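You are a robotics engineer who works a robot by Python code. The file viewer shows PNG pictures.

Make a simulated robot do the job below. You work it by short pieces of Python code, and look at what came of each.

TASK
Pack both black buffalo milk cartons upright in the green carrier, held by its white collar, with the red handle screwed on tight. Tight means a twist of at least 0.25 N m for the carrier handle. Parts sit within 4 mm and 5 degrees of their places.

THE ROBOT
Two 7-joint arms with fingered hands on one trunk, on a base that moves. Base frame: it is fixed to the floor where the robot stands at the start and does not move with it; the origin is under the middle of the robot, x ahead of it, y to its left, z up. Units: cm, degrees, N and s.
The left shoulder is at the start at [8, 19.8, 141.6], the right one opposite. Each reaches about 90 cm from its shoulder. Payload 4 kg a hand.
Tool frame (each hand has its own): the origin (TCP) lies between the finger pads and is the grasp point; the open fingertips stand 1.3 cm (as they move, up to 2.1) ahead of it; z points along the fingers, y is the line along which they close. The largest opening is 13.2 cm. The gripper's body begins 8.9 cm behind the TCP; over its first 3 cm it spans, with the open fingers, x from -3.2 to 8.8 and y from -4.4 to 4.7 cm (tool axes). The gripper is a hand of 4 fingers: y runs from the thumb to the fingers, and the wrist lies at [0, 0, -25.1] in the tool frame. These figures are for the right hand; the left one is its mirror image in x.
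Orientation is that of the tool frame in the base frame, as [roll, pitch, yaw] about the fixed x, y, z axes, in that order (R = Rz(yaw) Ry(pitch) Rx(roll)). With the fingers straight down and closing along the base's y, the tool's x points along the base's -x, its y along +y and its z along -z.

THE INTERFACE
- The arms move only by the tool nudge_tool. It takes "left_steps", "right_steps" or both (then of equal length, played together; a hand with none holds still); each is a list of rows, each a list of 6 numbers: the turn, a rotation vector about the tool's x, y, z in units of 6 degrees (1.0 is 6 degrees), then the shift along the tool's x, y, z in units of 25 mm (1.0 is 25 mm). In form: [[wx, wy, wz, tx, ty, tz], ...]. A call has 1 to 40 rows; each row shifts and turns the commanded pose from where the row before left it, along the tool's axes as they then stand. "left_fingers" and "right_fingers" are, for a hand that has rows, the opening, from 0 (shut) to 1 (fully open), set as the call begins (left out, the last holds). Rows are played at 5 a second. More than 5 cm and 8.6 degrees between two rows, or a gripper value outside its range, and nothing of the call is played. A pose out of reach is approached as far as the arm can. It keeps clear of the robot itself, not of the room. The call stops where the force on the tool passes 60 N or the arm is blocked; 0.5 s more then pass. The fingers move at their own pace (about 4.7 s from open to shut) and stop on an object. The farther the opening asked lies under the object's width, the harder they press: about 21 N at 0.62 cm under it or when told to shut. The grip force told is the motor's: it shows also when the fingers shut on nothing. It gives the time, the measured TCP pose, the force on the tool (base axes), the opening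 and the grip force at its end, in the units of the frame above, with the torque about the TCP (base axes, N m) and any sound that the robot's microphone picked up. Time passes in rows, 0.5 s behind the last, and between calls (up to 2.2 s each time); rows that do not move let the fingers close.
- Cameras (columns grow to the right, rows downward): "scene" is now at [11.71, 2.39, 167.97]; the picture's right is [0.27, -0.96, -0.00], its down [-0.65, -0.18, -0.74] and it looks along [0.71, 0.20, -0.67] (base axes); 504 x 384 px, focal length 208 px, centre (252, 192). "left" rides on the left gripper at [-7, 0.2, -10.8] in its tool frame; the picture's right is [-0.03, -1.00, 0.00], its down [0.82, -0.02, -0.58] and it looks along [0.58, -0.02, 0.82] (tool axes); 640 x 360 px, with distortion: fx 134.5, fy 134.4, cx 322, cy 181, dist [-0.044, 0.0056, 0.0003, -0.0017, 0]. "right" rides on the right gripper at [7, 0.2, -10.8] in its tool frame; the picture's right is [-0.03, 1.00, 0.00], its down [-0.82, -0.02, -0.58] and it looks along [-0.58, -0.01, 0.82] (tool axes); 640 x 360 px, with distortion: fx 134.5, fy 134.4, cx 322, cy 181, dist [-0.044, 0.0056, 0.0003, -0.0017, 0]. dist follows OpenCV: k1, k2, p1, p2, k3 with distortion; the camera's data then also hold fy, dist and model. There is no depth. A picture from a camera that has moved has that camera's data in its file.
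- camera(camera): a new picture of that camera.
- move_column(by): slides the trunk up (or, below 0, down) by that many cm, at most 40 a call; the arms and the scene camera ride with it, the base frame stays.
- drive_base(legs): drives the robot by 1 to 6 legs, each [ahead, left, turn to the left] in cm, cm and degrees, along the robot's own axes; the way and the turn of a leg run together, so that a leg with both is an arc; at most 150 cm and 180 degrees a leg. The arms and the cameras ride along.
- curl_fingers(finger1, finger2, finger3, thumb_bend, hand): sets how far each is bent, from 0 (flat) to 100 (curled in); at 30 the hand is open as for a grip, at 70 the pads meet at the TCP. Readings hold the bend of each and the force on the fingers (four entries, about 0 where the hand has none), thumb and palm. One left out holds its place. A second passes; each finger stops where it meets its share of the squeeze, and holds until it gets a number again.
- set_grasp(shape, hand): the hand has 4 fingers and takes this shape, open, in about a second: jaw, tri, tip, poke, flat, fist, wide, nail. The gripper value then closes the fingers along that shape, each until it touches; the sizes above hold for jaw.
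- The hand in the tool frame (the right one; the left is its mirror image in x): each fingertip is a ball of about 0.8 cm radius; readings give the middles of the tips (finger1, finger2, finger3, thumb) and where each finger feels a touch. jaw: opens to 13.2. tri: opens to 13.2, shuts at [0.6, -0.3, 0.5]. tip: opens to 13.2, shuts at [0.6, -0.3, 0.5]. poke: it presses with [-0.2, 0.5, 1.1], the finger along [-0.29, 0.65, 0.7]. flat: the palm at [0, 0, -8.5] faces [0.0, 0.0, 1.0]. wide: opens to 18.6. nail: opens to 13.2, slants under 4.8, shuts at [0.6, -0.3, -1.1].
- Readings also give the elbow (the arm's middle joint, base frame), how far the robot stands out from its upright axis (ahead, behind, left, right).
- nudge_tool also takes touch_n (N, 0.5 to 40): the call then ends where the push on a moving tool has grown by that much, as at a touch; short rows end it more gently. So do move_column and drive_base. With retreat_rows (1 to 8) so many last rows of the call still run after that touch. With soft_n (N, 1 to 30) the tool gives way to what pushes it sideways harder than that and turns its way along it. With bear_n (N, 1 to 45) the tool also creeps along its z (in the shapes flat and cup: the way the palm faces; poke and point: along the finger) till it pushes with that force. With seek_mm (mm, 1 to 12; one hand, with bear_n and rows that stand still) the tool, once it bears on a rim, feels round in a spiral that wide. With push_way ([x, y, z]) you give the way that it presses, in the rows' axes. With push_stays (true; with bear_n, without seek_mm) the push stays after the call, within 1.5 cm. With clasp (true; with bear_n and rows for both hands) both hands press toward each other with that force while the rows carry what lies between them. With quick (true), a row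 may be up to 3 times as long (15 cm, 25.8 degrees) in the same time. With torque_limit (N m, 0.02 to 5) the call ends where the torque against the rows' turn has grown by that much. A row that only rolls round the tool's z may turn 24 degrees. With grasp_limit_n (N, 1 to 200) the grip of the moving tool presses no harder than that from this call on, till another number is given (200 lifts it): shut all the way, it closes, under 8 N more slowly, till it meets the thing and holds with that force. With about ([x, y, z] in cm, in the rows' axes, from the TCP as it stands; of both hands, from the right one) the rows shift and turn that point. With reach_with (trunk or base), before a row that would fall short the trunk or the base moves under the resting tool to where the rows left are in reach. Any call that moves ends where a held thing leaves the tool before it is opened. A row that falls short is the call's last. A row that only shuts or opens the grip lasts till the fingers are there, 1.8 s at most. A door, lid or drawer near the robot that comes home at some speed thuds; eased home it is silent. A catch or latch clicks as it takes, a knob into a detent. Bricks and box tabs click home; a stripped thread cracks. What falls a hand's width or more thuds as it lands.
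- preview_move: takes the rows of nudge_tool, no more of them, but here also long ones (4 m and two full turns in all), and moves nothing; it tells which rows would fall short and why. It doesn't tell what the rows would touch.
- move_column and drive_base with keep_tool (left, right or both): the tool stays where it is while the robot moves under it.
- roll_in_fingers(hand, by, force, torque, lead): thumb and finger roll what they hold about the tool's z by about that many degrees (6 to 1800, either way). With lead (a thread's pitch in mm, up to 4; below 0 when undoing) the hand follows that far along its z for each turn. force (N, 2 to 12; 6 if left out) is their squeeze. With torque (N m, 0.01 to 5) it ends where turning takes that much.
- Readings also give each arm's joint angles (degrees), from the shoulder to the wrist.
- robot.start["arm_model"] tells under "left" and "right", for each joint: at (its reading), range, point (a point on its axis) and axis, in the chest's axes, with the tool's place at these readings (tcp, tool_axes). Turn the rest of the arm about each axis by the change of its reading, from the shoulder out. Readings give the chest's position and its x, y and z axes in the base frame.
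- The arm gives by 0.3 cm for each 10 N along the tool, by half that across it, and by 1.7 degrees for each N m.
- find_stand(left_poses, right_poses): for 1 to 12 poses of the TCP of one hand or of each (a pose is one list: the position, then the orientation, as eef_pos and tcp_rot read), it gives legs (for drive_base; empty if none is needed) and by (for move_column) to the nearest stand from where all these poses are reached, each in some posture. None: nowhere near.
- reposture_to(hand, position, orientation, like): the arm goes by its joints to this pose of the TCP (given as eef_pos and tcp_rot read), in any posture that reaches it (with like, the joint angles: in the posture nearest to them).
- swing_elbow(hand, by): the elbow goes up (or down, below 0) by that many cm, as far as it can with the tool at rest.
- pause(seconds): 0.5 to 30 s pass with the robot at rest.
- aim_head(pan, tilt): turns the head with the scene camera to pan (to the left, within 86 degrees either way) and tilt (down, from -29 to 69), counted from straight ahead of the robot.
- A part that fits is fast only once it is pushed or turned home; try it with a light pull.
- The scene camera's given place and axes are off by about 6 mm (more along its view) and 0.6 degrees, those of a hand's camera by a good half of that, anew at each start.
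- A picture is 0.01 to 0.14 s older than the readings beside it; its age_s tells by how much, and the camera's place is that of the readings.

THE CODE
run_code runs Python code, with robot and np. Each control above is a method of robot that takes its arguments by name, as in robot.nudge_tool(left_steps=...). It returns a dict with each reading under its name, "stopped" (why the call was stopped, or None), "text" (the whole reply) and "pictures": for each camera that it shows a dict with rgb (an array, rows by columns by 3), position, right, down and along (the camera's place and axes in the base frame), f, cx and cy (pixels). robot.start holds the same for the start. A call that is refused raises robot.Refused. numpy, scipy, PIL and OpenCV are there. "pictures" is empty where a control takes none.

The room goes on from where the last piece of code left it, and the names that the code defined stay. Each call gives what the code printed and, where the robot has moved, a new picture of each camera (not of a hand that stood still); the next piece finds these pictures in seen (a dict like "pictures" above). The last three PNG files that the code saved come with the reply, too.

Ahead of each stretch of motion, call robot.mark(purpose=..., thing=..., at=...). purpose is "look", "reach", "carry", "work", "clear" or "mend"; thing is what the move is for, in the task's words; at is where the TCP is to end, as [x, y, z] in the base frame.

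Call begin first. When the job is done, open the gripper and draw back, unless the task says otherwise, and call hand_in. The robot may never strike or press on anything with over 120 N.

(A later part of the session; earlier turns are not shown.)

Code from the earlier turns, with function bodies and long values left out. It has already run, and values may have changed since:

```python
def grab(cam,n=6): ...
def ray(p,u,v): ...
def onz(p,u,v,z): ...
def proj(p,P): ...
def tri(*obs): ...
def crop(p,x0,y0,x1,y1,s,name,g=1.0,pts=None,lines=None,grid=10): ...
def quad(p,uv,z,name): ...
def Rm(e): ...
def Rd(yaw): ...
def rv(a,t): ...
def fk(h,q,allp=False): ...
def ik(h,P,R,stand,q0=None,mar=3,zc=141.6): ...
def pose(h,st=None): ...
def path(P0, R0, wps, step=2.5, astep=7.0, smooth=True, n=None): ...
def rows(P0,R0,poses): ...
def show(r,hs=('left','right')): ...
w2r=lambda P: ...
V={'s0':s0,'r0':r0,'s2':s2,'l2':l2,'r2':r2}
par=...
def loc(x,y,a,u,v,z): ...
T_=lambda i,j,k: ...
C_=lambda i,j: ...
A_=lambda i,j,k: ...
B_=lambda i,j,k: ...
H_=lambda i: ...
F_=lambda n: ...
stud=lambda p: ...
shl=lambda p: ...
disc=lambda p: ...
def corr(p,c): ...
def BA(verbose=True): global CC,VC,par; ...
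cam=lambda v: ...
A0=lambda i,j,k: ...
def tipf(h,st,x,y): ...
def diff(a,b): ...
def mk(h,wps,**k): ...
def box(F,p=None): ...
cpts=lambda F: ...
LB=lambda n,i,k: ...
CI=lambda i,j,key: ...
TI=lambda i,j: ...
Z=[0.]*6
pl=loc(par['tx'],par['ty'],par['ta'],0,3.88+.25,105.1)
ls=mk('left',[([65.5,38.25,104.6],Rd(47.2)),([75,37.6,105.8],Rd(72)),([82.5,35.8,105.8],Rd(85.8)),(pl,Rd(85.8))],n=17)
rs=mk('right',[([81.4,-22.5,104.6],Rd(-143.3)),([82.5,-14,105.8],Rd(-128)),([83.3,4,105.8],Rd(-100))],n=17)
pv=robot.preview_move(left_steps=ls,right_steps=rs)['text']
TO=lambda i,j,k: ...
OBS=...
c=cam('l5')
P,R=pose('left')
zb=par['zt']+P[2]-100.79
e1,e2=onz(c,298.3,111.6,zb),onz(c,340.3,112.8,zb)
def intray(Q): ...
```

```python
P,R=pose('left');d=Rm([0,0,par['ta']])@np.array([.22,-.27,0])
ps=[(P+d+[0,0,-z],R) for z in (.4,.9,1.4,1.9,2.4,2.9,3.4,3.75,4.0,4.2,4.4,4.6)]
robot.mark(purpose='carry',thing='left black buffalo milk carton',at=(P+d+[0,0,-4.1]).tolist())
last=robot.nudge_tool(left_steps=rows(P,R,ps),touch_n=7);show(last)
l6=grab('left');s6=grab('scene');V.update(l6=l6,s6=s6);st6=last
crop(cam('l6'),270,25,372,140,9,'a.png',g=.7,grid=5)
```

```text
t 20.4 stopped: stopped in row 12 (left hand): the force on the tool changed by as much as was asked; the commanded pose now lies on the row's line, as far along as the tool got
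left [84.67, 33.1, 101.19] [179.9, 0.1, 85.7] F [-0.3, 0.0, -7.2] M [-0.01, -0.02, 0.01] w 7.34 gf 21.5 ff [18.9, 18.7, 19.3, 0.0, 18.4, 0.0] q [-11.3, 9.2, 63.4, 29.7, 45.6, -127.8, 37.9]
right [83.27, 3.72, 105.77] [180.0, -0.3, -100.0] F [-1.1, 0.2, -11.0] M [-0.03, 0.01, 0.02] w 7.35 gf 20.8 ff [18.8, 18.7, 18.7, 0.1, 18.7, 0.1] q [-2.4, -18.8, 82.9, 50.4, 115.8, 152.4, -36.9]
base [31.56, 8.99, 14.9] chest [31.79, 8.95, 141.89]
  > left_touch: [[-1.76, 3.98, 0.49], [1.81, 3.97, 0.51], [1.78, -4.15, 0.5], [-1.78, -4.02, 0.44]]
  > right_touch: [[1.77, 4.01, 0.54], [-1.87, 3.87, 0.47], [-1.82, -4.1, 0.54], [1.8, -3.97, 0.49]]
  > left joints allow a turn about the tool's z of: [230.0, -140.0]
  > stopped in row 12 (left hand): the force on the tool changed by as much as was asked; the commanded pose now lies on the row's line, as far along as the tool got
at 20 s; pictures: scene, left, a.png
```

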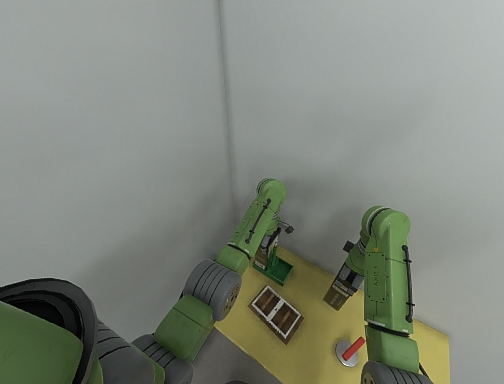

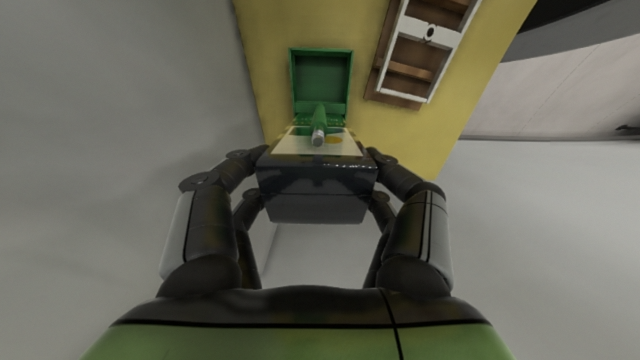

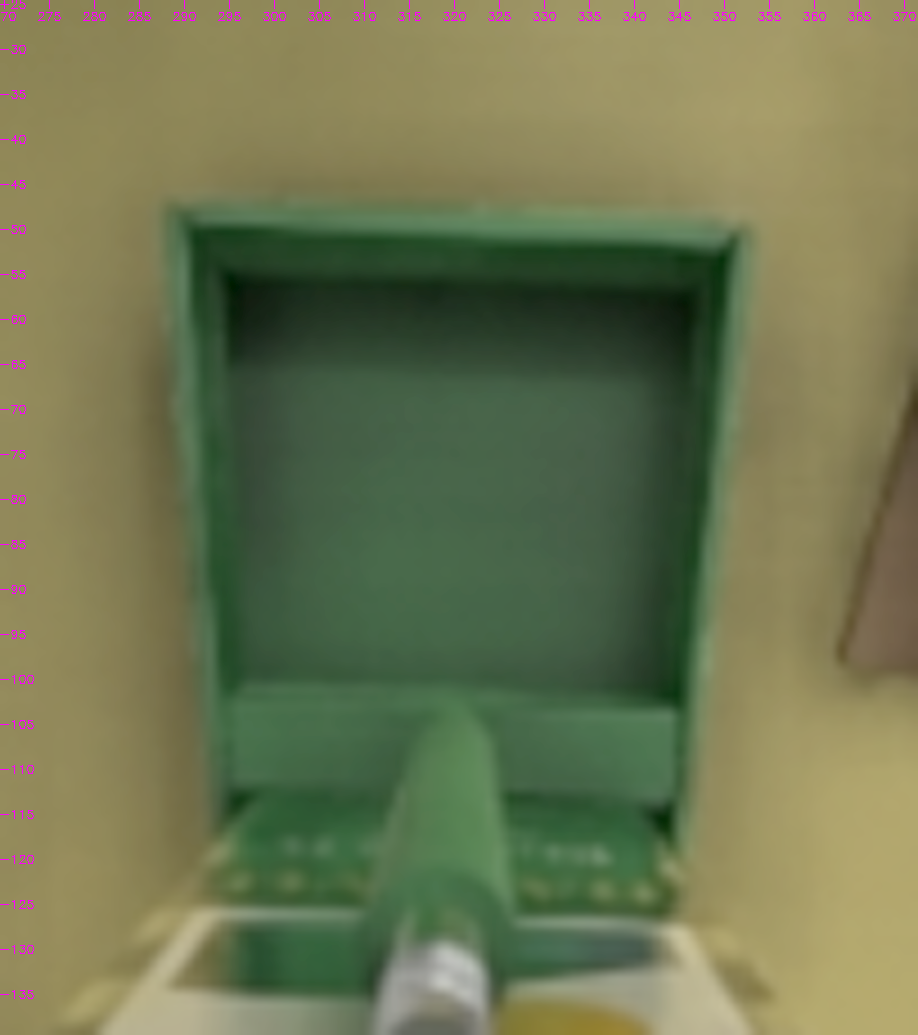

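```python
OBS+=[('l6',T_(1,-1,1),287.5,46.6,.4),('l6',T_(-1,-1,1),353.3,49.4,.4),('l6',TO(1,-1,1),290.2,49.5,.4),('l6',TO(-1,-1,1),350.7,52.3,.4),
('l6',TI(1,-1),294,100.3,.7),('l6',TI(-1,-1),345.6,102.5,.7),('l6',TI(1,1),294.8,112.2,.6),('l6',TI(-1,1),344.8,114,.6)]
BA(False)
P,R=pose('left')
pr=loc(par['tx'],par['ty'],par['ta'],-.05,-3.9-.3,105.1);print(pr)
ls=[Z]*3+mk('left',[(P+[0,0,3],R),(P+[0,0,6.5],R),([80,35,108],Rd(84)),([68,38,107],Rd(78))],n=14)+[Z]*4
rs=[Z]*10+mk('right',[(pr+[-.2,-3,.6],Rd(-94.2)),(pr,Rd(-94.2))],n=11)
pv=robot.preview_move(left_steps=ls,right_steps=rs)['text'];print(pv)
if 'every row is in reach' in pv:
    robot.mark(purpose='clear',thing='left black buffalo milk carton',at=[68,38,107])
    last=robot.nudge_tool(left_steps=ls[:17],left_fingers=.88);show(last)
    s7a=grab('scene');l7a=grab('left')
    ch=diff({'rgb':s7a['rgb'][262:290,272:296]},{'rgb':s6['rgb'][262:290,272:296]});print('tray change',ch)
    if not last['stopped'] and ch<25:
        robot.mark(purpose='carry',thing='right black buffalo milk carton',at=pr.tolist())
        last=robot.nudge_tool(right_steps=rs[10:]);show(last)
        s7=grab('scene',10);l7=grab('left');r7=grab('right');st7=last
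        V.update(l7=l7,r7=r7,s7=s7)
        crop(cam('l7'),100,30,270,170,7,'a.png',g=.6,pts=proj(cam('l7'),cpts(T_)+[stud(par),shl(par)]))
        crop(cam('r7'),275,90,370,170,11,'b.png',g=.8,pts=proj(cam('r7'),cpts(T_)))
        crop(cam('s7'),235,215,325,305,11,'c.png',g=.6)
```

```text
[ 83.86  25.09 105.1 ]
every row is in reach
left fingertips at the last pose, as now bent (base frame): [[71.9, 35.3, 106.4], [72.6, 38.9, 106.4], [63.9, 40.7, 106.4], [63.2, 37.1, 106.4]]
right fingertips at the last pose, as now bent (base frame): [[79.2, 23.7, 104.8], [79.5, 27.3, 104.8], [88.5, 26.6, 104.8], [88.1, 23.1, 104.8]]
t 25.6 stopped: None
left [67.94, 37.98, 107.07] [179.8, -0.4, 78.5] F [-0.1, 0.6, -0.2] M [0.02, -0.03, 0.01] w 11.68 gf 0.0 ff [0.1, 0.0, 0.0, 0.0, 0.0, 0.0] q [-1.9, -39.3, 96.4, 58.3, 64.5, -153.5, 40.2]
right [83.17, 3.79, 105.96] [180.0, -0.3, -100.0] F [0.6, 0.7, -10.7] M [-0.01, -0.02, 0.02] w 7.41 gf 21.0 ff [18.8, 18.7, 19.0, 0.1, 18.7, 0.0] q [-2.3, -18.8, 84.5, 48.6, 116.4, 151.8, -36.3]
base [31.56, 8.99, 14.9] chest [31.56, 9.06, 141.54]
  > right_touch: [[1.75, 3.92, 0.47], [-1.72, 3.9, 0.47], [-1.78, -4.12, 0.57], [1.81, -4.01, 0.43]]
  > left joints allow a turn about the tool's z of: [220.0, -130.0]
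tray change 0
t 28.3 stopped: None
left [67.88, 38.05, 106.98] [179.8, -0.4, 78.5] F [0.3, 0.3, -1.2] M [0.0, 0.04, 0.0] w 11.68 gf 0.1 ff [0.1, 0.0, 0.0, 0.0, 0.0, 0.0] q [-1.9, -39.5, 96.5, 58.4, 64.5, -153.6, 40.2]
right [83.72, 25.24, 105.23] [-179.8, -0.3, -94.2] F [-0.7, 0.7, -9.9] M [-0.02, -0.02, -0.01] w 7.42 gf 20.5 ff [18.7, 18.7, 19.0, 0.0, 18.6, 0.1] q [-25.5, 15.8, 55.3, 39.0, 124.0, 142.3, -11.2]
base [31.56, 8.99, 14.9] chest [31.64, 9.16, 141.44]
  > right_touch: [[1.82, 3.98, 0.5], [-1.81, 3.9, 0.52], [-1.81, -4.08, 0.58], [1.82, -4.03, 0.48]]
  > right joints allow a turn about the tool's z of: [200.0, -170.0]
at 28 s; pictures: scene, right, left, a.png, b.png, c.png
```

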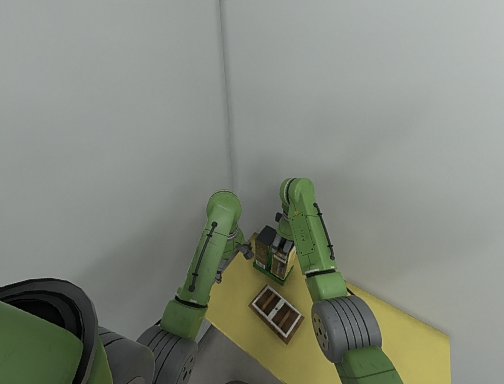

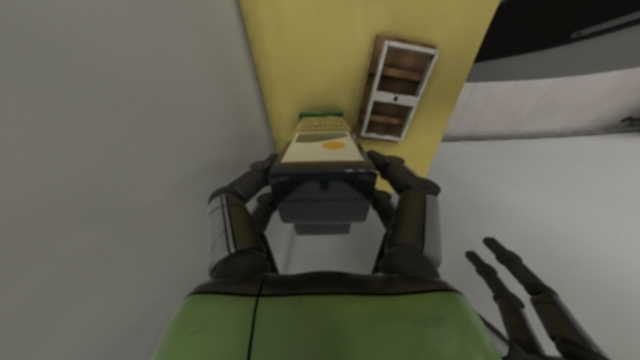

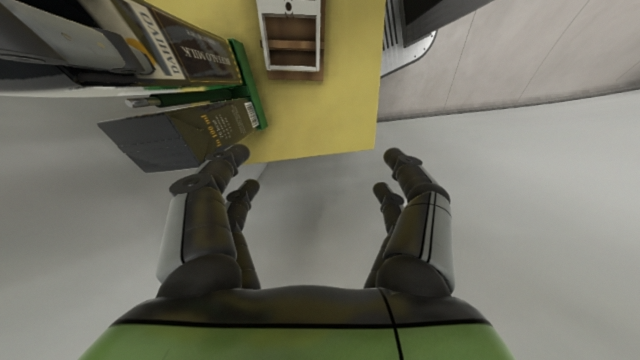

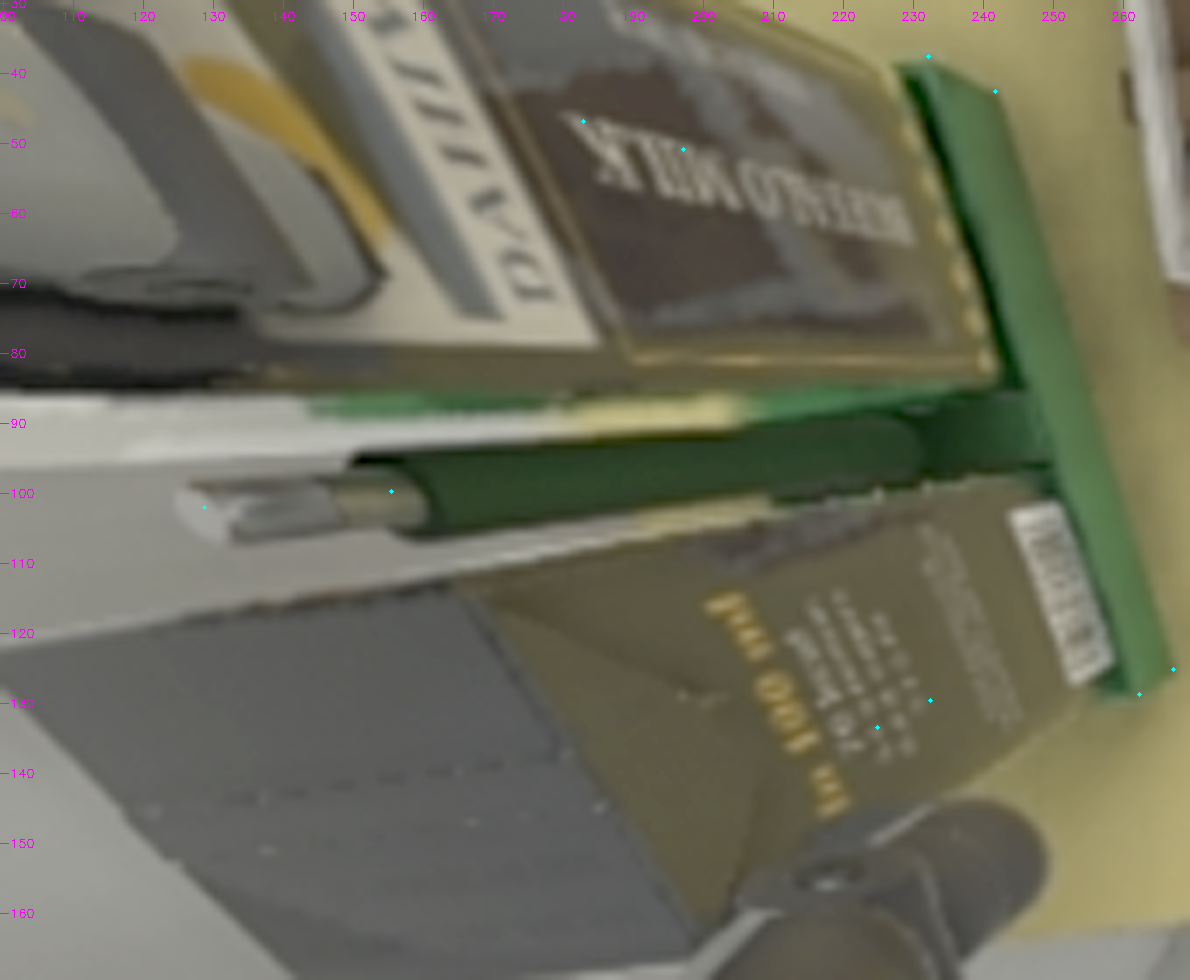

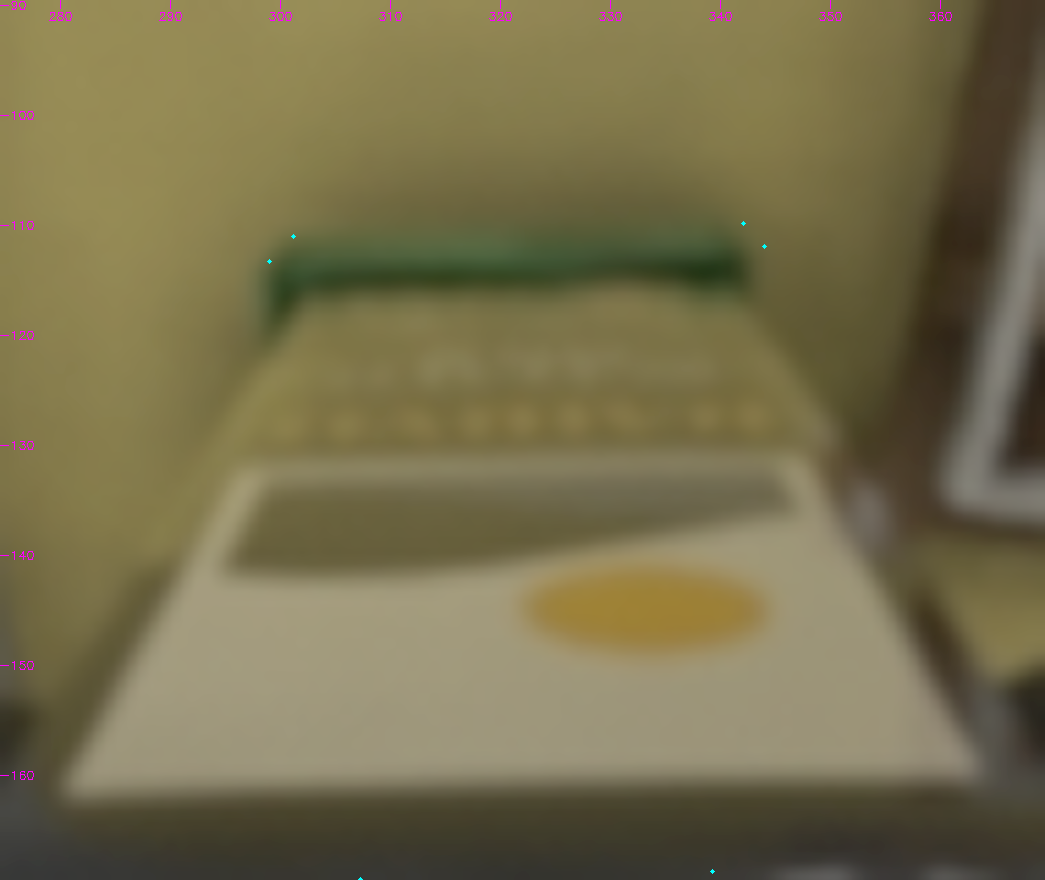

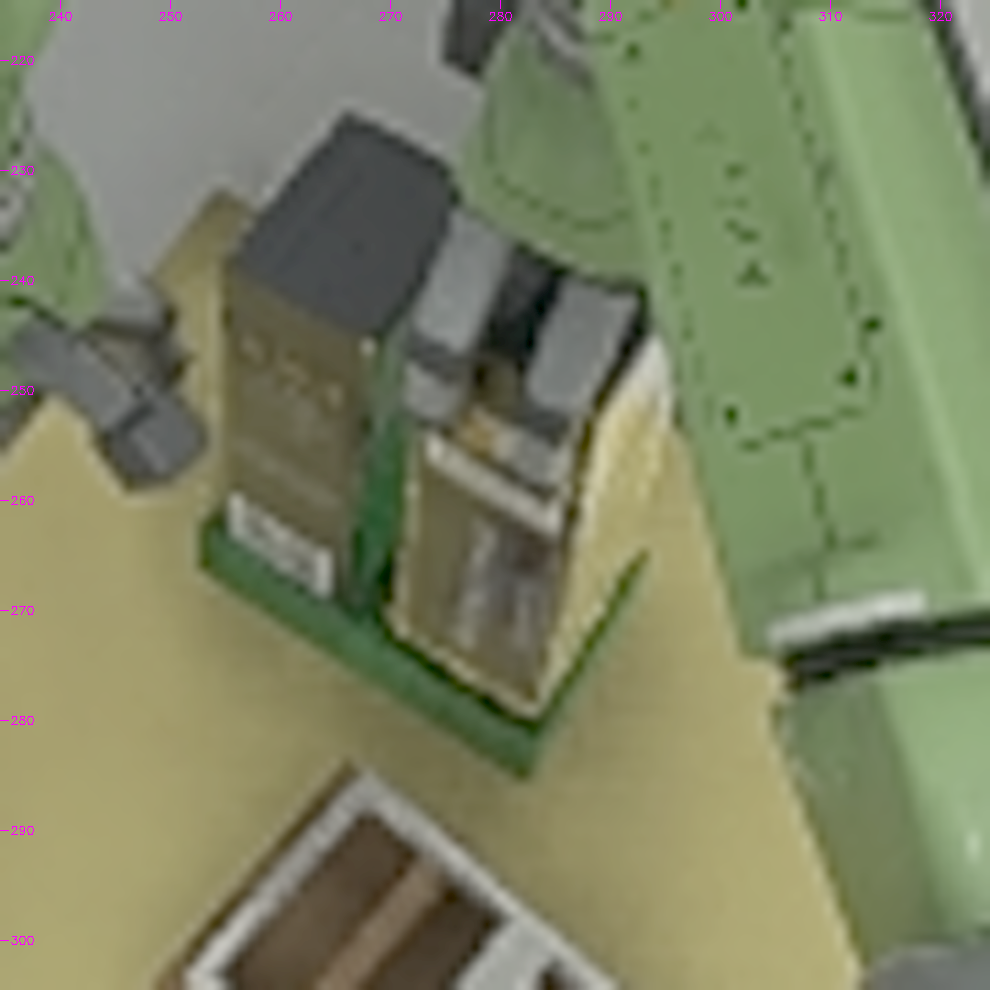

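```python
OBS+=[('l7',T_(-1,-1,1),232.2,38,.6),('l7',T_(-1,-1,0),241.7,42.6,.6),('l7',T_(-1,1,1),262,129.2,.5),('l7',T_(-1,1,0),267,125.3,.5),('l7',stud,129.2,102.8,.6),('l7',shl,155.3,100.3,.6),
('r7',T_(1,-1,1),297.6,113.3,.7),('r7',T_(-1,-1,1),343.2,112,.7)]
BA(False);print(VC['l7'],VC['r7'],par['tx'],par['ty'])
P,R=pose('right');zb=par['zt']+P[2]-100.78
c=cam('r7');print(intray(onz(c,302,116.5,zb)),intray(onz(c,342.3,115.5,zb)))
c=cam('l7');print(intray(onz(c,242.7,83.8,zb)),intray(onz(c,227.3,38.3,zb)))
print('tcp',intray(P),'bottom by grip',intray(P+R@np.array([-.08,-.1,17.1])))
crop(cam('r7'),350,25,450,150,8,'a.png',g=.8,pts=proj(cam('r7'),[C_(i,j)(par) for i in(-1,0,1) for j in(-1,0,1)]))
```

```text
[ 0.01 -0.03 -0.02  0.    0.02  0.01] [ 0.06 -0.    0.01  0.    0.06  0.03] 84.25322750385811 29.283239840084978
[ 3.53 -6.9   4.45] [-4.08 -6.87  4.45]
[-4.2  -1.    4.45] [-4.24 -6.99  4.45]
tcp [-0.23 -4.07 21.58] bottom by grip [-0.08 -4.08  4.48]
at 28 s; pictures: a.png
```

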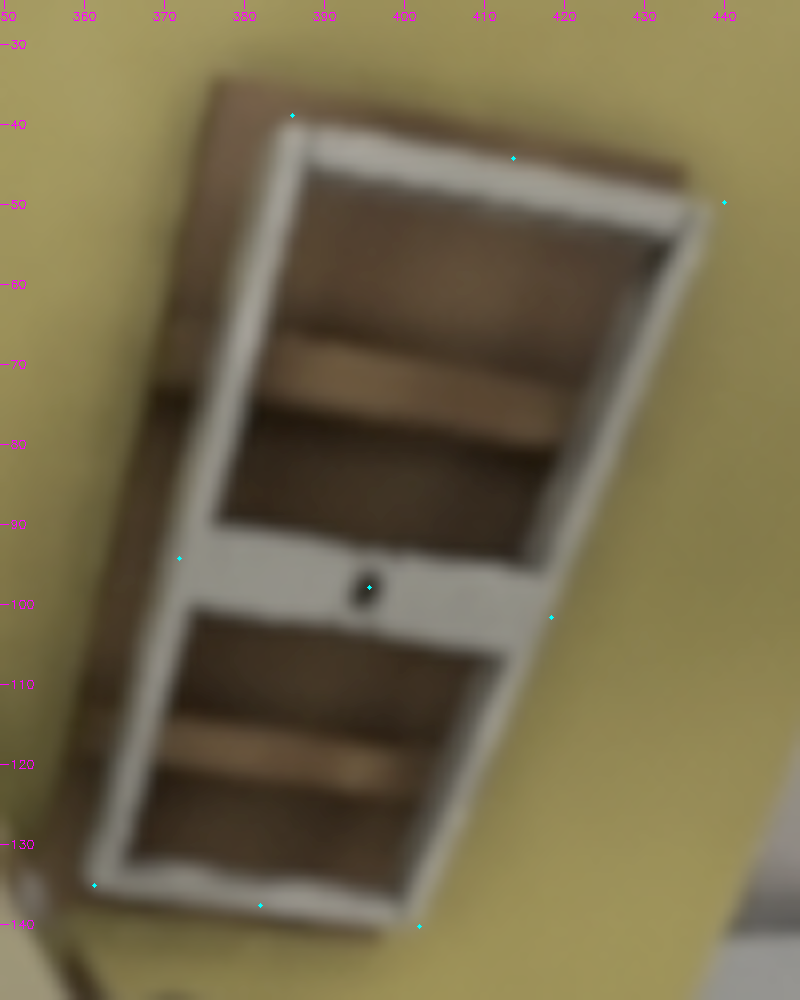

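```python
OBS+=[('r7',C_(0,0),395,98.3,.3),('r7',C_(1,-1),384.5,39.3,.6),('r7',C_(-1,-1),439,49.8,.6),('r7',C_(-1,1),401.5,140.7,.5),('r7',CI(1,-1,'cb'),376,89.7,.4),('r7',CI(1,1,'cb'),373.2,100,.4),('r7',CI(-1,-1,'cb'),417.3,96,.4),('r7',CI(-1,1,'cb'),412.8,106.2,.4)]
P,R=pose('right');d=Rm([0,0,par['ta']])@np.array([.26,.12,0])
ps=[(P+d+[0,0,-z],R) for z in (.4,.9,1.4,1.9,2.4,2.9,3.4,3.75,4.0,4.2,4.4,4.6,4.75)]
robot.mark(purpose='carry',thing='right black buffalo milk carton',at=(P+d+[0,0,-4.05]).tolist())
last=robot.nudge_tool(right_steps=rows(P,R,ps),touch_n=8);show(last)
l8=grab('left');s8=grab('scene');r8=grab('right');V.update(l8=l8,s8=s8,r8=r8);st8=last
crop(cam('l8'),90,20,280,180,6,'a.png',g=.7)
```

```text
t 31.3 stopped: stopped in row 13 (right hand): the force on the tool changed by as much as was asked; the commanded pose now lies on the row's line, as far along as the tool got
left [67.87, 38.04, 106.98] [179.8, -0.4, 78.5] F [0.5, 0.7, 0.3] M [0.03, -0.03, 0.02] w 11.68 gf 0.1 ff [0.1, 0.0, 0.1, 0.1, 0.0, 0.0] q [-1.9, -39.4, 96.5, 58.3, 64.5, -153.6, 40.2]
right [83.88, 25.28, 101.24] [-179.9, -0.2, -94.2] F [-0.6, -0.8, -7.5] M [-0.02, 0.04, -0.02] w 7.41 gf 20.6 ff [19.3, 18.7, 19.1, 0.1, 18.8, 0.0] q [-25.3, 16.7, 47.8, 42.1, 129.3, 135.2, -6.2]
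base [31.56, 8.99, 14.9] chest [31.6, 9.13, 141.43]
  > right_touch: [[1.86, 4.03, 0.5], [-1.81, 3.88, 0.54], [-1.83, -4.12, 0.64], [1.78, -3.98, 0.45]]
  > right joints allow a turn about the tool's z of: [190.0, -180.0]
  > stopped in row 13 (right hand): the force on the tool changed by as much as was asked; the commanded pose now lies on the row's line, as far along as the tool got
at 31 s; pictures: scene, right, a.png
```

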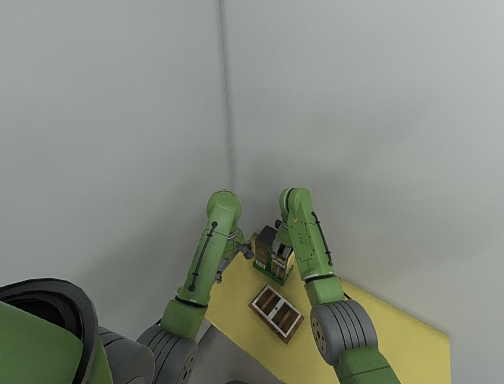

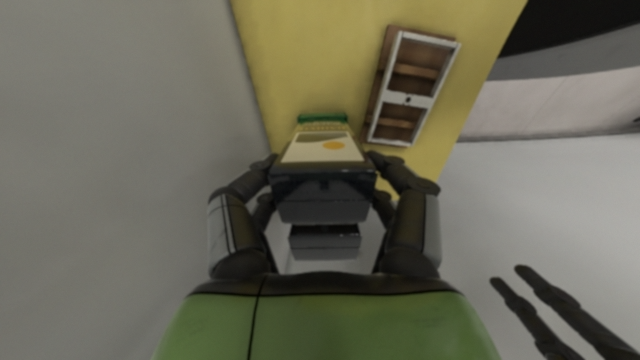

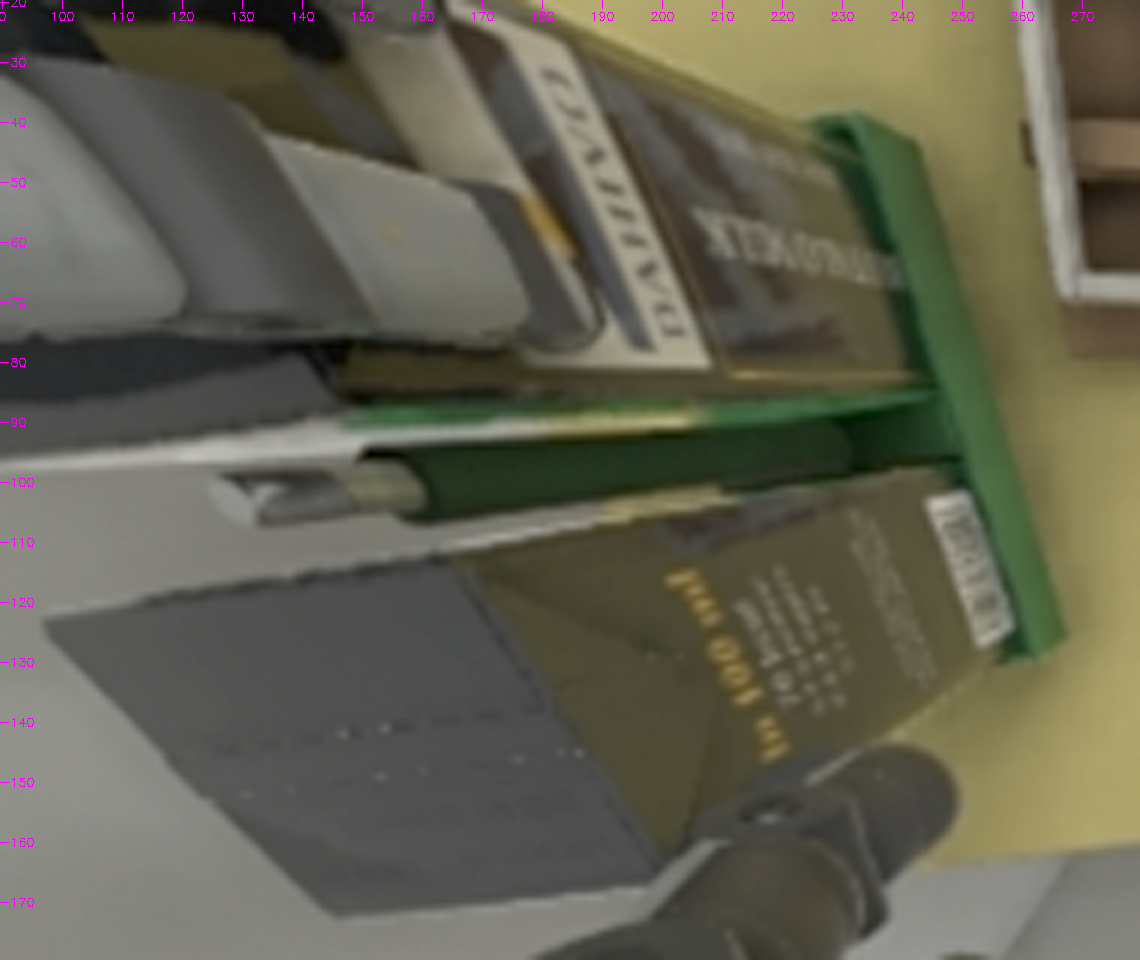

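```python
BA(False)
P,R=pose('right')
rs=[Z]*3+mk('right',[(P+[0,0,3],R),(P+[0,0,6],R),([81,14,107],Rd(-80))],n=10)
robot.mark(purpose='clear',thing='right black buffalo milk carton',at=[81,14,107])
last=robot.nudge_tool(right_steps=rs,right_fingers=.78);show(last)
r9=grab('right');l9=grab('left');V.update(r9=r9,l9=l9);st9=last
cl=[par['cx'],par['cy'],89.8];hd=[par['hx'],par['hy'],96];print(cl,hd,par['ca'],par['ha'])
ls=mk('left',[([68.8,30,102],Rd(90+par['ca'])),([cl[0],cl[1],94],Rd(90+par['ca'])),(cl,Rd(90+par['ca']))],n=13)
rs=mk('right',[([75,0,103],Rd(-45)),(hd,Rd(par['ha']))],n=13)
pv=robot.preview_move(left_steps=ls,right_steps=rs)['text'];print(pv)
if 'every row is in reach' in pv and not last['stopped']:
    robot.mark(purpose='reach',thing='white collar',at=cl)
    last=robot.nudge_tool(left_steps=ls,right_steps=rs,right_fingers=.4);show(last)
    s10=grab('scene',10);l10=grab('left');r10=grab('right');st10=last
    V.update(l10=l10,r10=r10,s10=s10)
    CP=lambda:[C_(i,j)(par) for i in(-1,1) for j in(-1,1)]+[C_(0,0)(par)]+[CI(i,j,k)(par) for i in(-1,1) for j in(-1,1) for k in('cb','cil')]
    crop(cam('l10'),240,60,400,230,7,'a.png',g=.8,pts=proj(cam('l10'),CP()))
    crop(cam('r10'),275,90,370,200,9,'b.png',g=.8,pts=proj(cam('r10'),[H_(1)(par),H_(-1)(par),disc(par)]))
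```

```text
t 36.2 stopped: None
left [67.87, 37.96, 106.94] [179.8, -0.4, 78.5] F [0.0, 0.3, -0.1] M [0.01, 0.02, 0.05] w 11.68 gf 0.1 ff [0.1, 0.1, 0.0, 0.0, 0.1, 0.0] q [-1.9, -39.2, 96.4, 58.1, 64.5, -153.5, 40.2]
right [81.18, 14.01, 107.02] [-179.9, 0.0, -79.9] F [0.8, 0.2, 0.7] M [0.0, 0.02, 0.0] w 10.02 gf 0.1 ff [0.1, 0.0, 0.1, 0.1, 0.0, 0.0] q [-15.9, -11.9, 83.5, 42.3, 117.8, 150.4, -41.6]
base [31.56, 8.99, 14.9] chest [31.33, 9.05, 141.52]
  > right joints allow a turn about the tool's z of: [220.0, -140.0]
[np.float64(69.42206525168561), np.float64(20.767946420183677), 89.8] [np.float64(70.24005353859613), np.float64(-4.601861426865781), 96] -11.8813211340517 -26.236154873762995
right hand would fall short: row 12 (row 12: the arm would meet the robot's body; short by 0.3 cm and 1.0 degrees; another posture of the arm reaches the last pose; with reach_with the robot looks for a place from which the rows are in reach)
left fingertips at the last pose, as now bent (base frame): [[75.6, 17.7, 89.1], [76.3, 21.2, 89.1], [63.4, 23.9, 89.2], [62.7, 20.4, 89.2]]
right fingertips at the last pose, as now bent (base frame): [[69.2, -10.7, 95.3], [65.9, -9.2, 95.3], [71.2, 1.5, 95.4], [74.4, -0.1, 95.4]]
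at 36 s; pictures: scene, right
```

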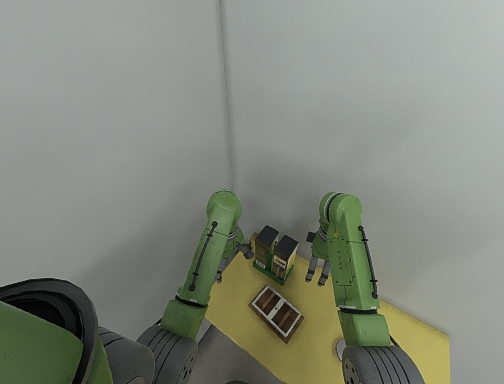

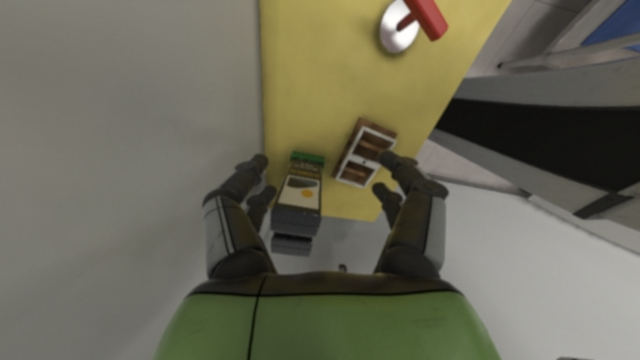

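```python
hg=[par['hx'],par['hy'],90.7];ha=par['ha']
def pvw(**k): 
    t=robot.preview_move(**k)['text'];return '\n'.join(l for l in t.split('\n') if 'fingertips' not in l)
for nm,w in dict(a=[([75,0,103],Rd(-45)),(hd,Rd(ha)),(hg,Rd(ha))],
  b=[([80,0,98],Rd(-45)),([hd[0],hd[1],94.5],Rd(ha)),(hg,Rd(ha))],
  c=[([82,-2,95],Rd(-45)),([hd[0],hd[1],94],Rd(ha)),(hg,Rd(ha))],
  d=[([80,0,98],Rd(-160)),([hd[0],hd[1],94.5],Rd(ha-180)),(hg,Rd(ha-180))],
  e=[([80,0,98],Rd(-45)),([hd[0],hd[1],94.5],Rd(ha)),(hg,Rd(ha)),([hd[0],hd[1],95],Rd(ha)),([78,8,112],Rd(0)),([84.25,29.28,113],Rd(30))]).items():
    rs=mk('right',w,step=3.5,astep=7.5);print(nm,len(rs),pvw(right_steps=rs))
print(last['right_elbow'])
```

```text
a 11 right hand would fall short: row 9 (row 9: the arm would meet the robot's body; short by 2.0 cm and 2.0 degrees; another posture of the arm reaches the last pose; with reach_with the robot looks for a place from which the rows are in reach)
b 12 right hand would fall short: row 10 (row 10: the arm would meet the robot's body; short by 1.9 cm and 3.0 degrees; another posture of the arm reaches the last pose; with reach_with the robot looks for a place from which the rows are in reach)
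c 13 right hand would fall short: row 11 (row 11: the arm would meet the robot's body; short by 2.5 cm and 5.0 degrees; another posture of the arm reaches the last pose; with reach_with the robot looks for a place from which the rows are in reach)
d 20 every row is in reach
e 26 right hand would fall short: row 9, 18 (row 9: the arm would meet the robot's body; short by 0.9 cm and 2.0 degrees; another posture of the arm reaches the last pose; with reach_with the robot looks for a place from which the rows are in reach)
[55.73, -1.13, 123.19]
at 36 s; pictures: scene
```

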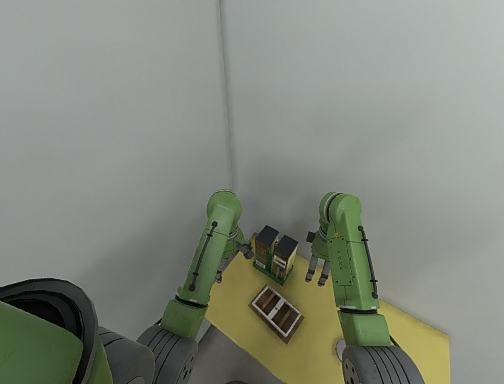

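```python
for n in (16,20,26):
  for nm,w in dict(a=[([75,0,103],Rd(-45)),(hd,Rd(ha)),(hg,Rd(ha))],
    b=[([80,0,98],Rd(-45)),([hd[0],hd[1],94.5],Rd(ha)),(hg,Rd(ha))],
    f=[([80,0,98],Rd(ha)),([hd[0],hd[1],94.5],Rd(ha)),(hg,Rd(ha))]).items():
    rs=mk('right',w,n=n);print(nm,len(rs),pvw(right_steps=rs)[:130])
```

```text
a 16 right hand would fall short: row 13 (row 13: the arm would meet the robot's body; short by 1.6 cm and 2.0 degrees; another posture
b 16 right hand would fall short: row 13 (row 13: the arm would meet the robot's body; short by 0.8 cm and 1.0 degrees; another posture
f 16 right hand would fall short: row 13 (row 13: the arm would meet the robot's body; short by 0.6 cm and 0.0 degrees; another posture
a 20 right hand would fall short: row 16 (row 16: the arm would meet the robot's body; short by 1.5 cm and 3.0 degrees; another posture
b 20 right hand would fall short: row 16 (row 16: the arm would meet the robot's body; short by 0.6 cm and 1.0 degrees; another posture
f 20 right hand would fall short: row 17 (row 17: the arm would meet the robot's body; short by 1.7 cm and 0.0 degrees; another posture
a 26 every row is in reach
b 26 right hand would fall short: row 21 (row 21: the arm would meet the robot's body; short by 0.4 cm and 1.0 degrees; another posture
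f 26 right hand would fall short: row 22 (row 22: the arm would meet the robot's body; short by 1.2 cm and 0.0 degrees; another posture
at 36 s; pictures: scene
```

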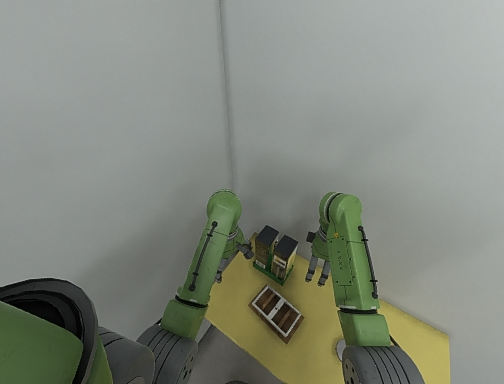

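```python
ls=mk('left',[([68.8,30,102],Rd(90+par['ca'])),([cl[0],cl[1],94],Rd(90+par['ca'])),(cl,Rd(90+par['ca']))],n=15)
for tgt in ([70.24,-4.6,96],[71.5,-4.4,96.5],[73,-4,97],[75,-3,98]):
    rs=mk('right',[([76,0,103],Rd(-45)),(tgt,Rd(ha))],n=15)
    pv=pvw(left_steps=ls,right_steps=rs);print(tgt,pv)
    if 'every row is in reach' in pv: break
if 'every row is in reach' in pv:
    robot.mark(purpose='reach',thing='white collar',at=[float(x) for x in cl])
    last=robot.nudge_tool(left_steps=ls,right_steps=rs,right_fingers=.4);show(last)
    s10=grab('scene',10);l10=grab('left');r10=grab('right');st10=last
    V.update(l10=l10,r10=r10,s10=s10)
    CP=lambda:[C_(i,j)(par) for i in(-1,1) for j in(-1,1)]+[C_(0,0)(par)]+[CI(i,j,k)(par) for i in(-1,1) for j in(-1,1) for k in('cb','cil')]
    crop(cam('l10'),240,60,400,230,7,'a.png',g=.8,pts=proj(cam('l10'),CP()))
    crop(cam('r10'),275,90,370,200,9,'b.png',g=.8,pts=proj(cam('r10'),[H_(1)(par),H_(-1)(par),disc(par)]))
```

```text
[70.24, -4.6, 96] right hand would fall short: row 14 (row 14: the arm would meet the robot's body; short by 0.7 cm and 1.0 degrees; another posture of the arm reaches the last pose; with reach_with the robot looks for a place from which the rows are in reach)
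[71.5, -4.4, 96.5] right hand would fall short: row 14 (row 14: the arm would meet the robot's body; short by 0.4 cm and 1.0 degrees; another posture of the arm reaches the last pose; with reach_with the robot looks for a place from which the rows are in reach)
[73, -4, 97] right hand would fall short: row 15 (row 15: the arm would meet the robot's body; short by 0.6 cm and 1.0 degrees; another posture of the arm reaches the last pose; with reach_with the robot looks for a place from which the rows are in reach)
[75, -3, 98] every row is in reach
t 40.6 stopped: None
left [69.54, 20.71, 89.68] [-179.9, -0.2, 78.0] F [1.0, 0.5, 0.0] M [0.01, 0.01, 0.0] w 11.68 gf 0.1 ff [0.0, 0.0, 0.2, 0.1, 0.1, 0.1] q [-29.7, -25.1, 62.9, 58.5, 39.9, -118.7, 43.0]
right [74.85, -2.96, 97.81] [-180.0, 0.3, -26.2] F [0.9, 0.6, -1.0] M [0.02, -0.02, 0.02] w 5.18 gf 0.0 ff [0.0, 0.0, 0.0, 0.0, 0.0, 0.0] q [5.5, -50.7, 91.3, 61.2, 134.6, 127.8, -100.0]
base [31.56, 8.99, 14.9] chest [31.35, 8.93, 141.32]
  > left joints allow a turn about the tool's z of: [220.0, -140.0]
  > right joints allow a turn about the tool's z of: [300.0, -70.0]
at 41 s; pictures: scene, right, left, a.png, b.png
```

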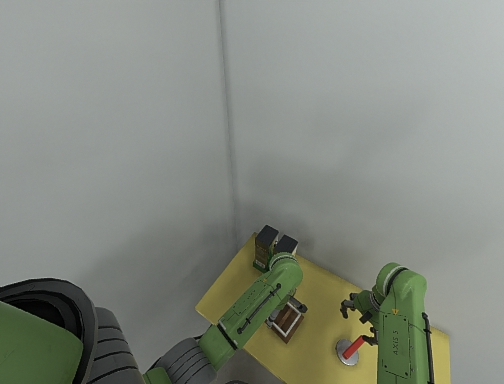

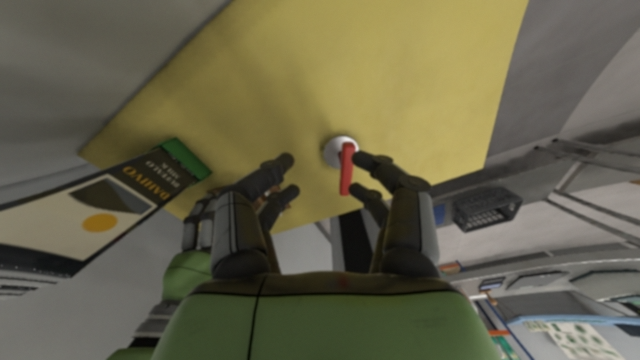

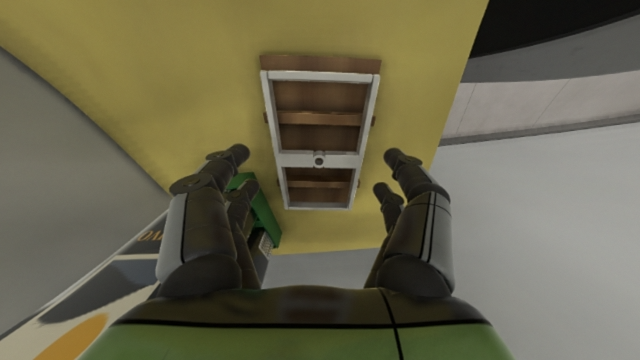

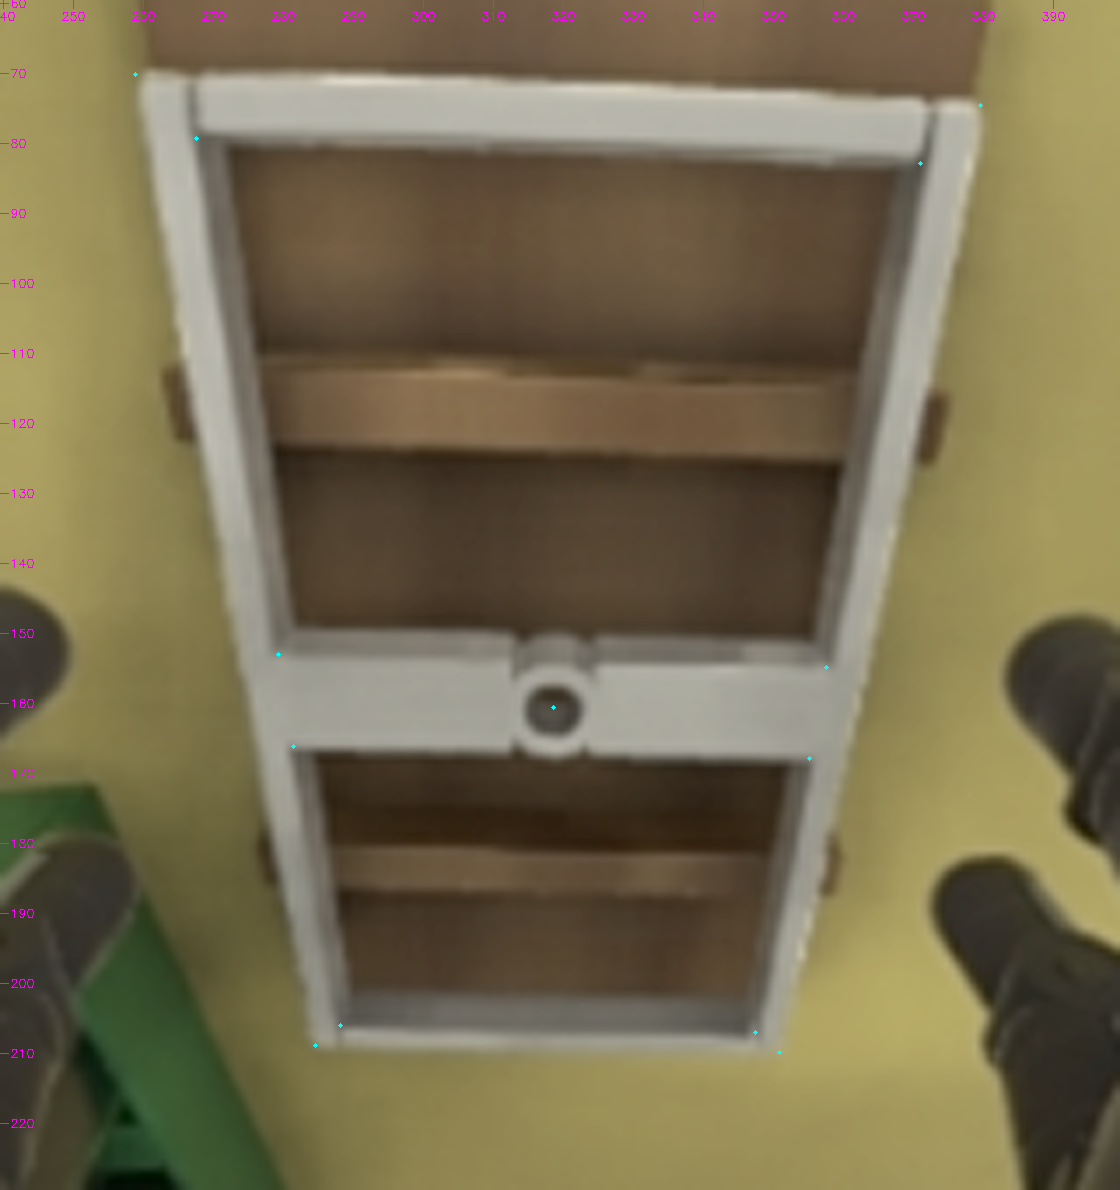

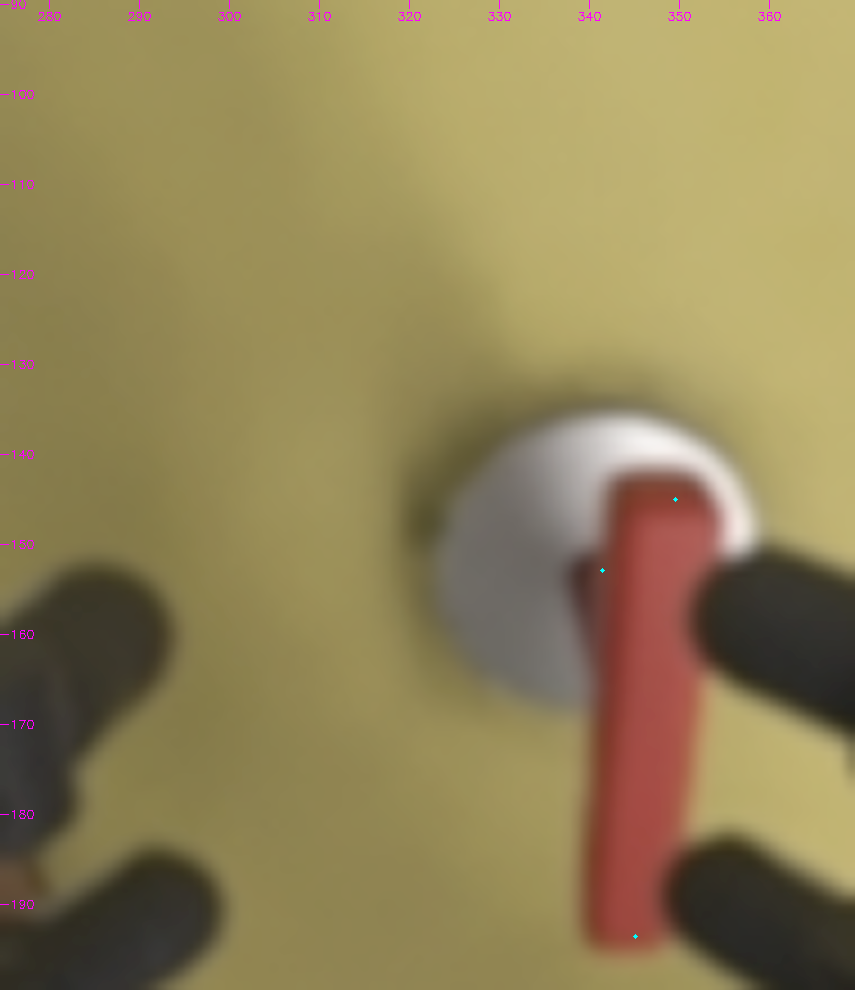

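```python
par.update(ct=1.0)
CB=lambda i,j,key:(lambda p:loc(p['cx'],p['cy'],p['ca'],i*p['ciw'],j*p[key],p['cz']-p['ct']))
OBS+=[('l10',C_(0,0),318.5,161,.3),('l10',C_(1,-1),259.2,70,.6),('l10',C_(-1,-1),379.8,74,.6),('l10',C_(1,1),284.2,208.9,.4),('l10',C_(-1,1),351,210,.4),
('l10',CI(1,-1,'cb'),279.3,153,.4),('l10',CI(-1,-1,'cb'),357.7,154.8,.4),('l10',CI(1,1,'cb'),281.4,166.2,.4),('l10',CI(-1,1,'cb'),355.2,168,.4),('l10',CI(1,-1,'cil'),267.5,78.6,.5),('l10',CI(-1,-1,'cil'),371.4,82.2,.5),
('l10',CB(1,1,'cil'),289.7,201.2,.5),('l10',CB(-1,1,'cil'),346.5,202.3,.5),('l10',CB(1,-1,'cb'),281.5,149.1,.5),('l10',CB(-1,-1,'cb'),356,151,.5),('l10',CB(1,-1,'cil'),272,80.3,.5),('l10',CB(-1,-1,'cil'),367.7,83.8,.5),
('r10',H_(1),349.6,146,.8),('r10',H_(-1),345,194.6,.8)]
BA()
zg=par['cz']-par['ct']/2+.55;print(zg)
```

```text
zt=83.65(0.14)  tx=84.24(0.08)  ty=29.28(0.07)  ta=-4.22(0.18)  tw=4.41(0.03)  tl=7.30(0.03)  th=3.14(0.09)  ph=16.97(0.10)  sh=19.43(0.10)  cx=69.41(0.06)  cy=20.76(0.06)  ca=-11.91(0.16)  cw=4.66(0.02)  cl=7.61(0.03)  cz=86.76(0.11)  ax=65.41(0.06)  ay=38.35(0.08)  aa=-42.60(0.26)  bx=81.48(0.09)  by=-22.61(0.07)  ba=-53.60(0.27)  ka=3.90(0.04)  kb=2.85(0.04)  kh=19.89(0.13)  hx=70.20(0.08)  hy=-4.60(0.08)  ha=-26.31(0.59)  hl=4.30(0.06)  hz=91.17(0.13)  dz=84.08(0.20)  f1x=96.46(0.46)  f1y=45.45(0.35)  f2x=55.10(0.20)  f2y=47.09(0.25)  f3x=92.88(0.32)  f3y=-33.89(0.23)  a0x=71.56(0.25)  a0y=39.05(0.22)  a0a=-43.91(2.26)  lw=3.26(0.03)  l0=10.38(0.20)  l1=18.55(0.14)  ciw=4.09(0.02)  cb=0.79(0.01)  cil=7.04(0.03)  tiw=4.10(0.03)  tb=0.86(0.03)  til=7.00(0.04)  tf=-0.28(0.33)  ct=1.02(0.06)
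{'s': array([-0.39, -0.01, -0.18, -0.11, -0.13, -0.32]), 'l': array([ 0.45, -0.07,  0.79, -0.05,  0.29, -0.08]), 'r': array([-0.07, -0.41, -0.09, -0.08, -0.04,  0.32])}
rms 0.5212745569447056
s2 (275.8, 243.3, 0.6) [-0.09 -1.8 ]
86.80457202588069
at 41 s; pictures: none, as the robot has not moved
```

```python
cg=[float(par['cx']),float(par['cy']),86.8]
robot.mark(purpose='reach',thing='white collar',at=cg)
last=robot.nudge_tool(left_steps=mk('left',[(cg,Rd(90+par['ca']))],n=3),left_fingers=.8);show(last,['left'])
P,R=pose('left')
if not last['stopped'] and np.linalg.norm(P-cg)<.25:
    last=robot.nudge_tool(left_steps=[Z],left_fingers=0,grasp_limit_n=14);show(last,['left'])
print(last['left_fingertips'])
l11=grab('left');V.update(l11=l11);st11=last
crop(cam('l11'),235,55,405,235,6,'a.png',g=.8,pts=proj(cam('l11'),CP()))
```

```text
t 41.7 stopped: None
left [69.45, 20.77, 86.85] [179.9, 0.2, 78.1] F [0.3, 0.2, -0.2] M [0.01, 0.0, 0.0] w 10.02 gf 0.0 ff [0.0, 0.0, 0.1, 0.1, 0.0, 0.0] q [-29.5, -23.4, 58.5, 57.5, 37.2, -112.9, 39.7]
base [31.56, 8.99, 14.9] chest [31.34, 8.93, 141.32]
  > left joints allow a turn about the tool's z of: [220.0, -140.0]
t 43.1 stopped: None
left [69.32, 20.72, 86.8] [179.9, 0.2, 78.1] F [-0.1, -0.3, 0.3] M [0.0, -0.02, 0.02] w 8.8 gf 13.6 ff [12.3, 12.2, 13.1, 0.0, 11.3, 0.1] q [-29.5, -23.7, 58.6, 57.6, 37.2, -112.9, 39.7]
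base [31.56, 8.99, 14.9] chest [31.35, 8.93, 141.32]
  > left_mean force: [-0.01, -0.01, -0.25]
  > left_touch: [[-1.72, 4.73, 0.44], [1.76, 4.58, 0.51], [1.81, -4.85, 0.55], [-1.82, -4.85, 0.48]]
  > right_mean force: [-0.23, -0.32, -0.06]
  > left joints allow a turn about the tool's z of: [220.0, -140.0]
[[-1.82, 5.11, 0.58], [1.74, 5.09, 0.48], [1.82, -5.25, 0.5], [-1.82, -5.27, 0.52]]
at 43 s; pictures: scene, left, a.png
```

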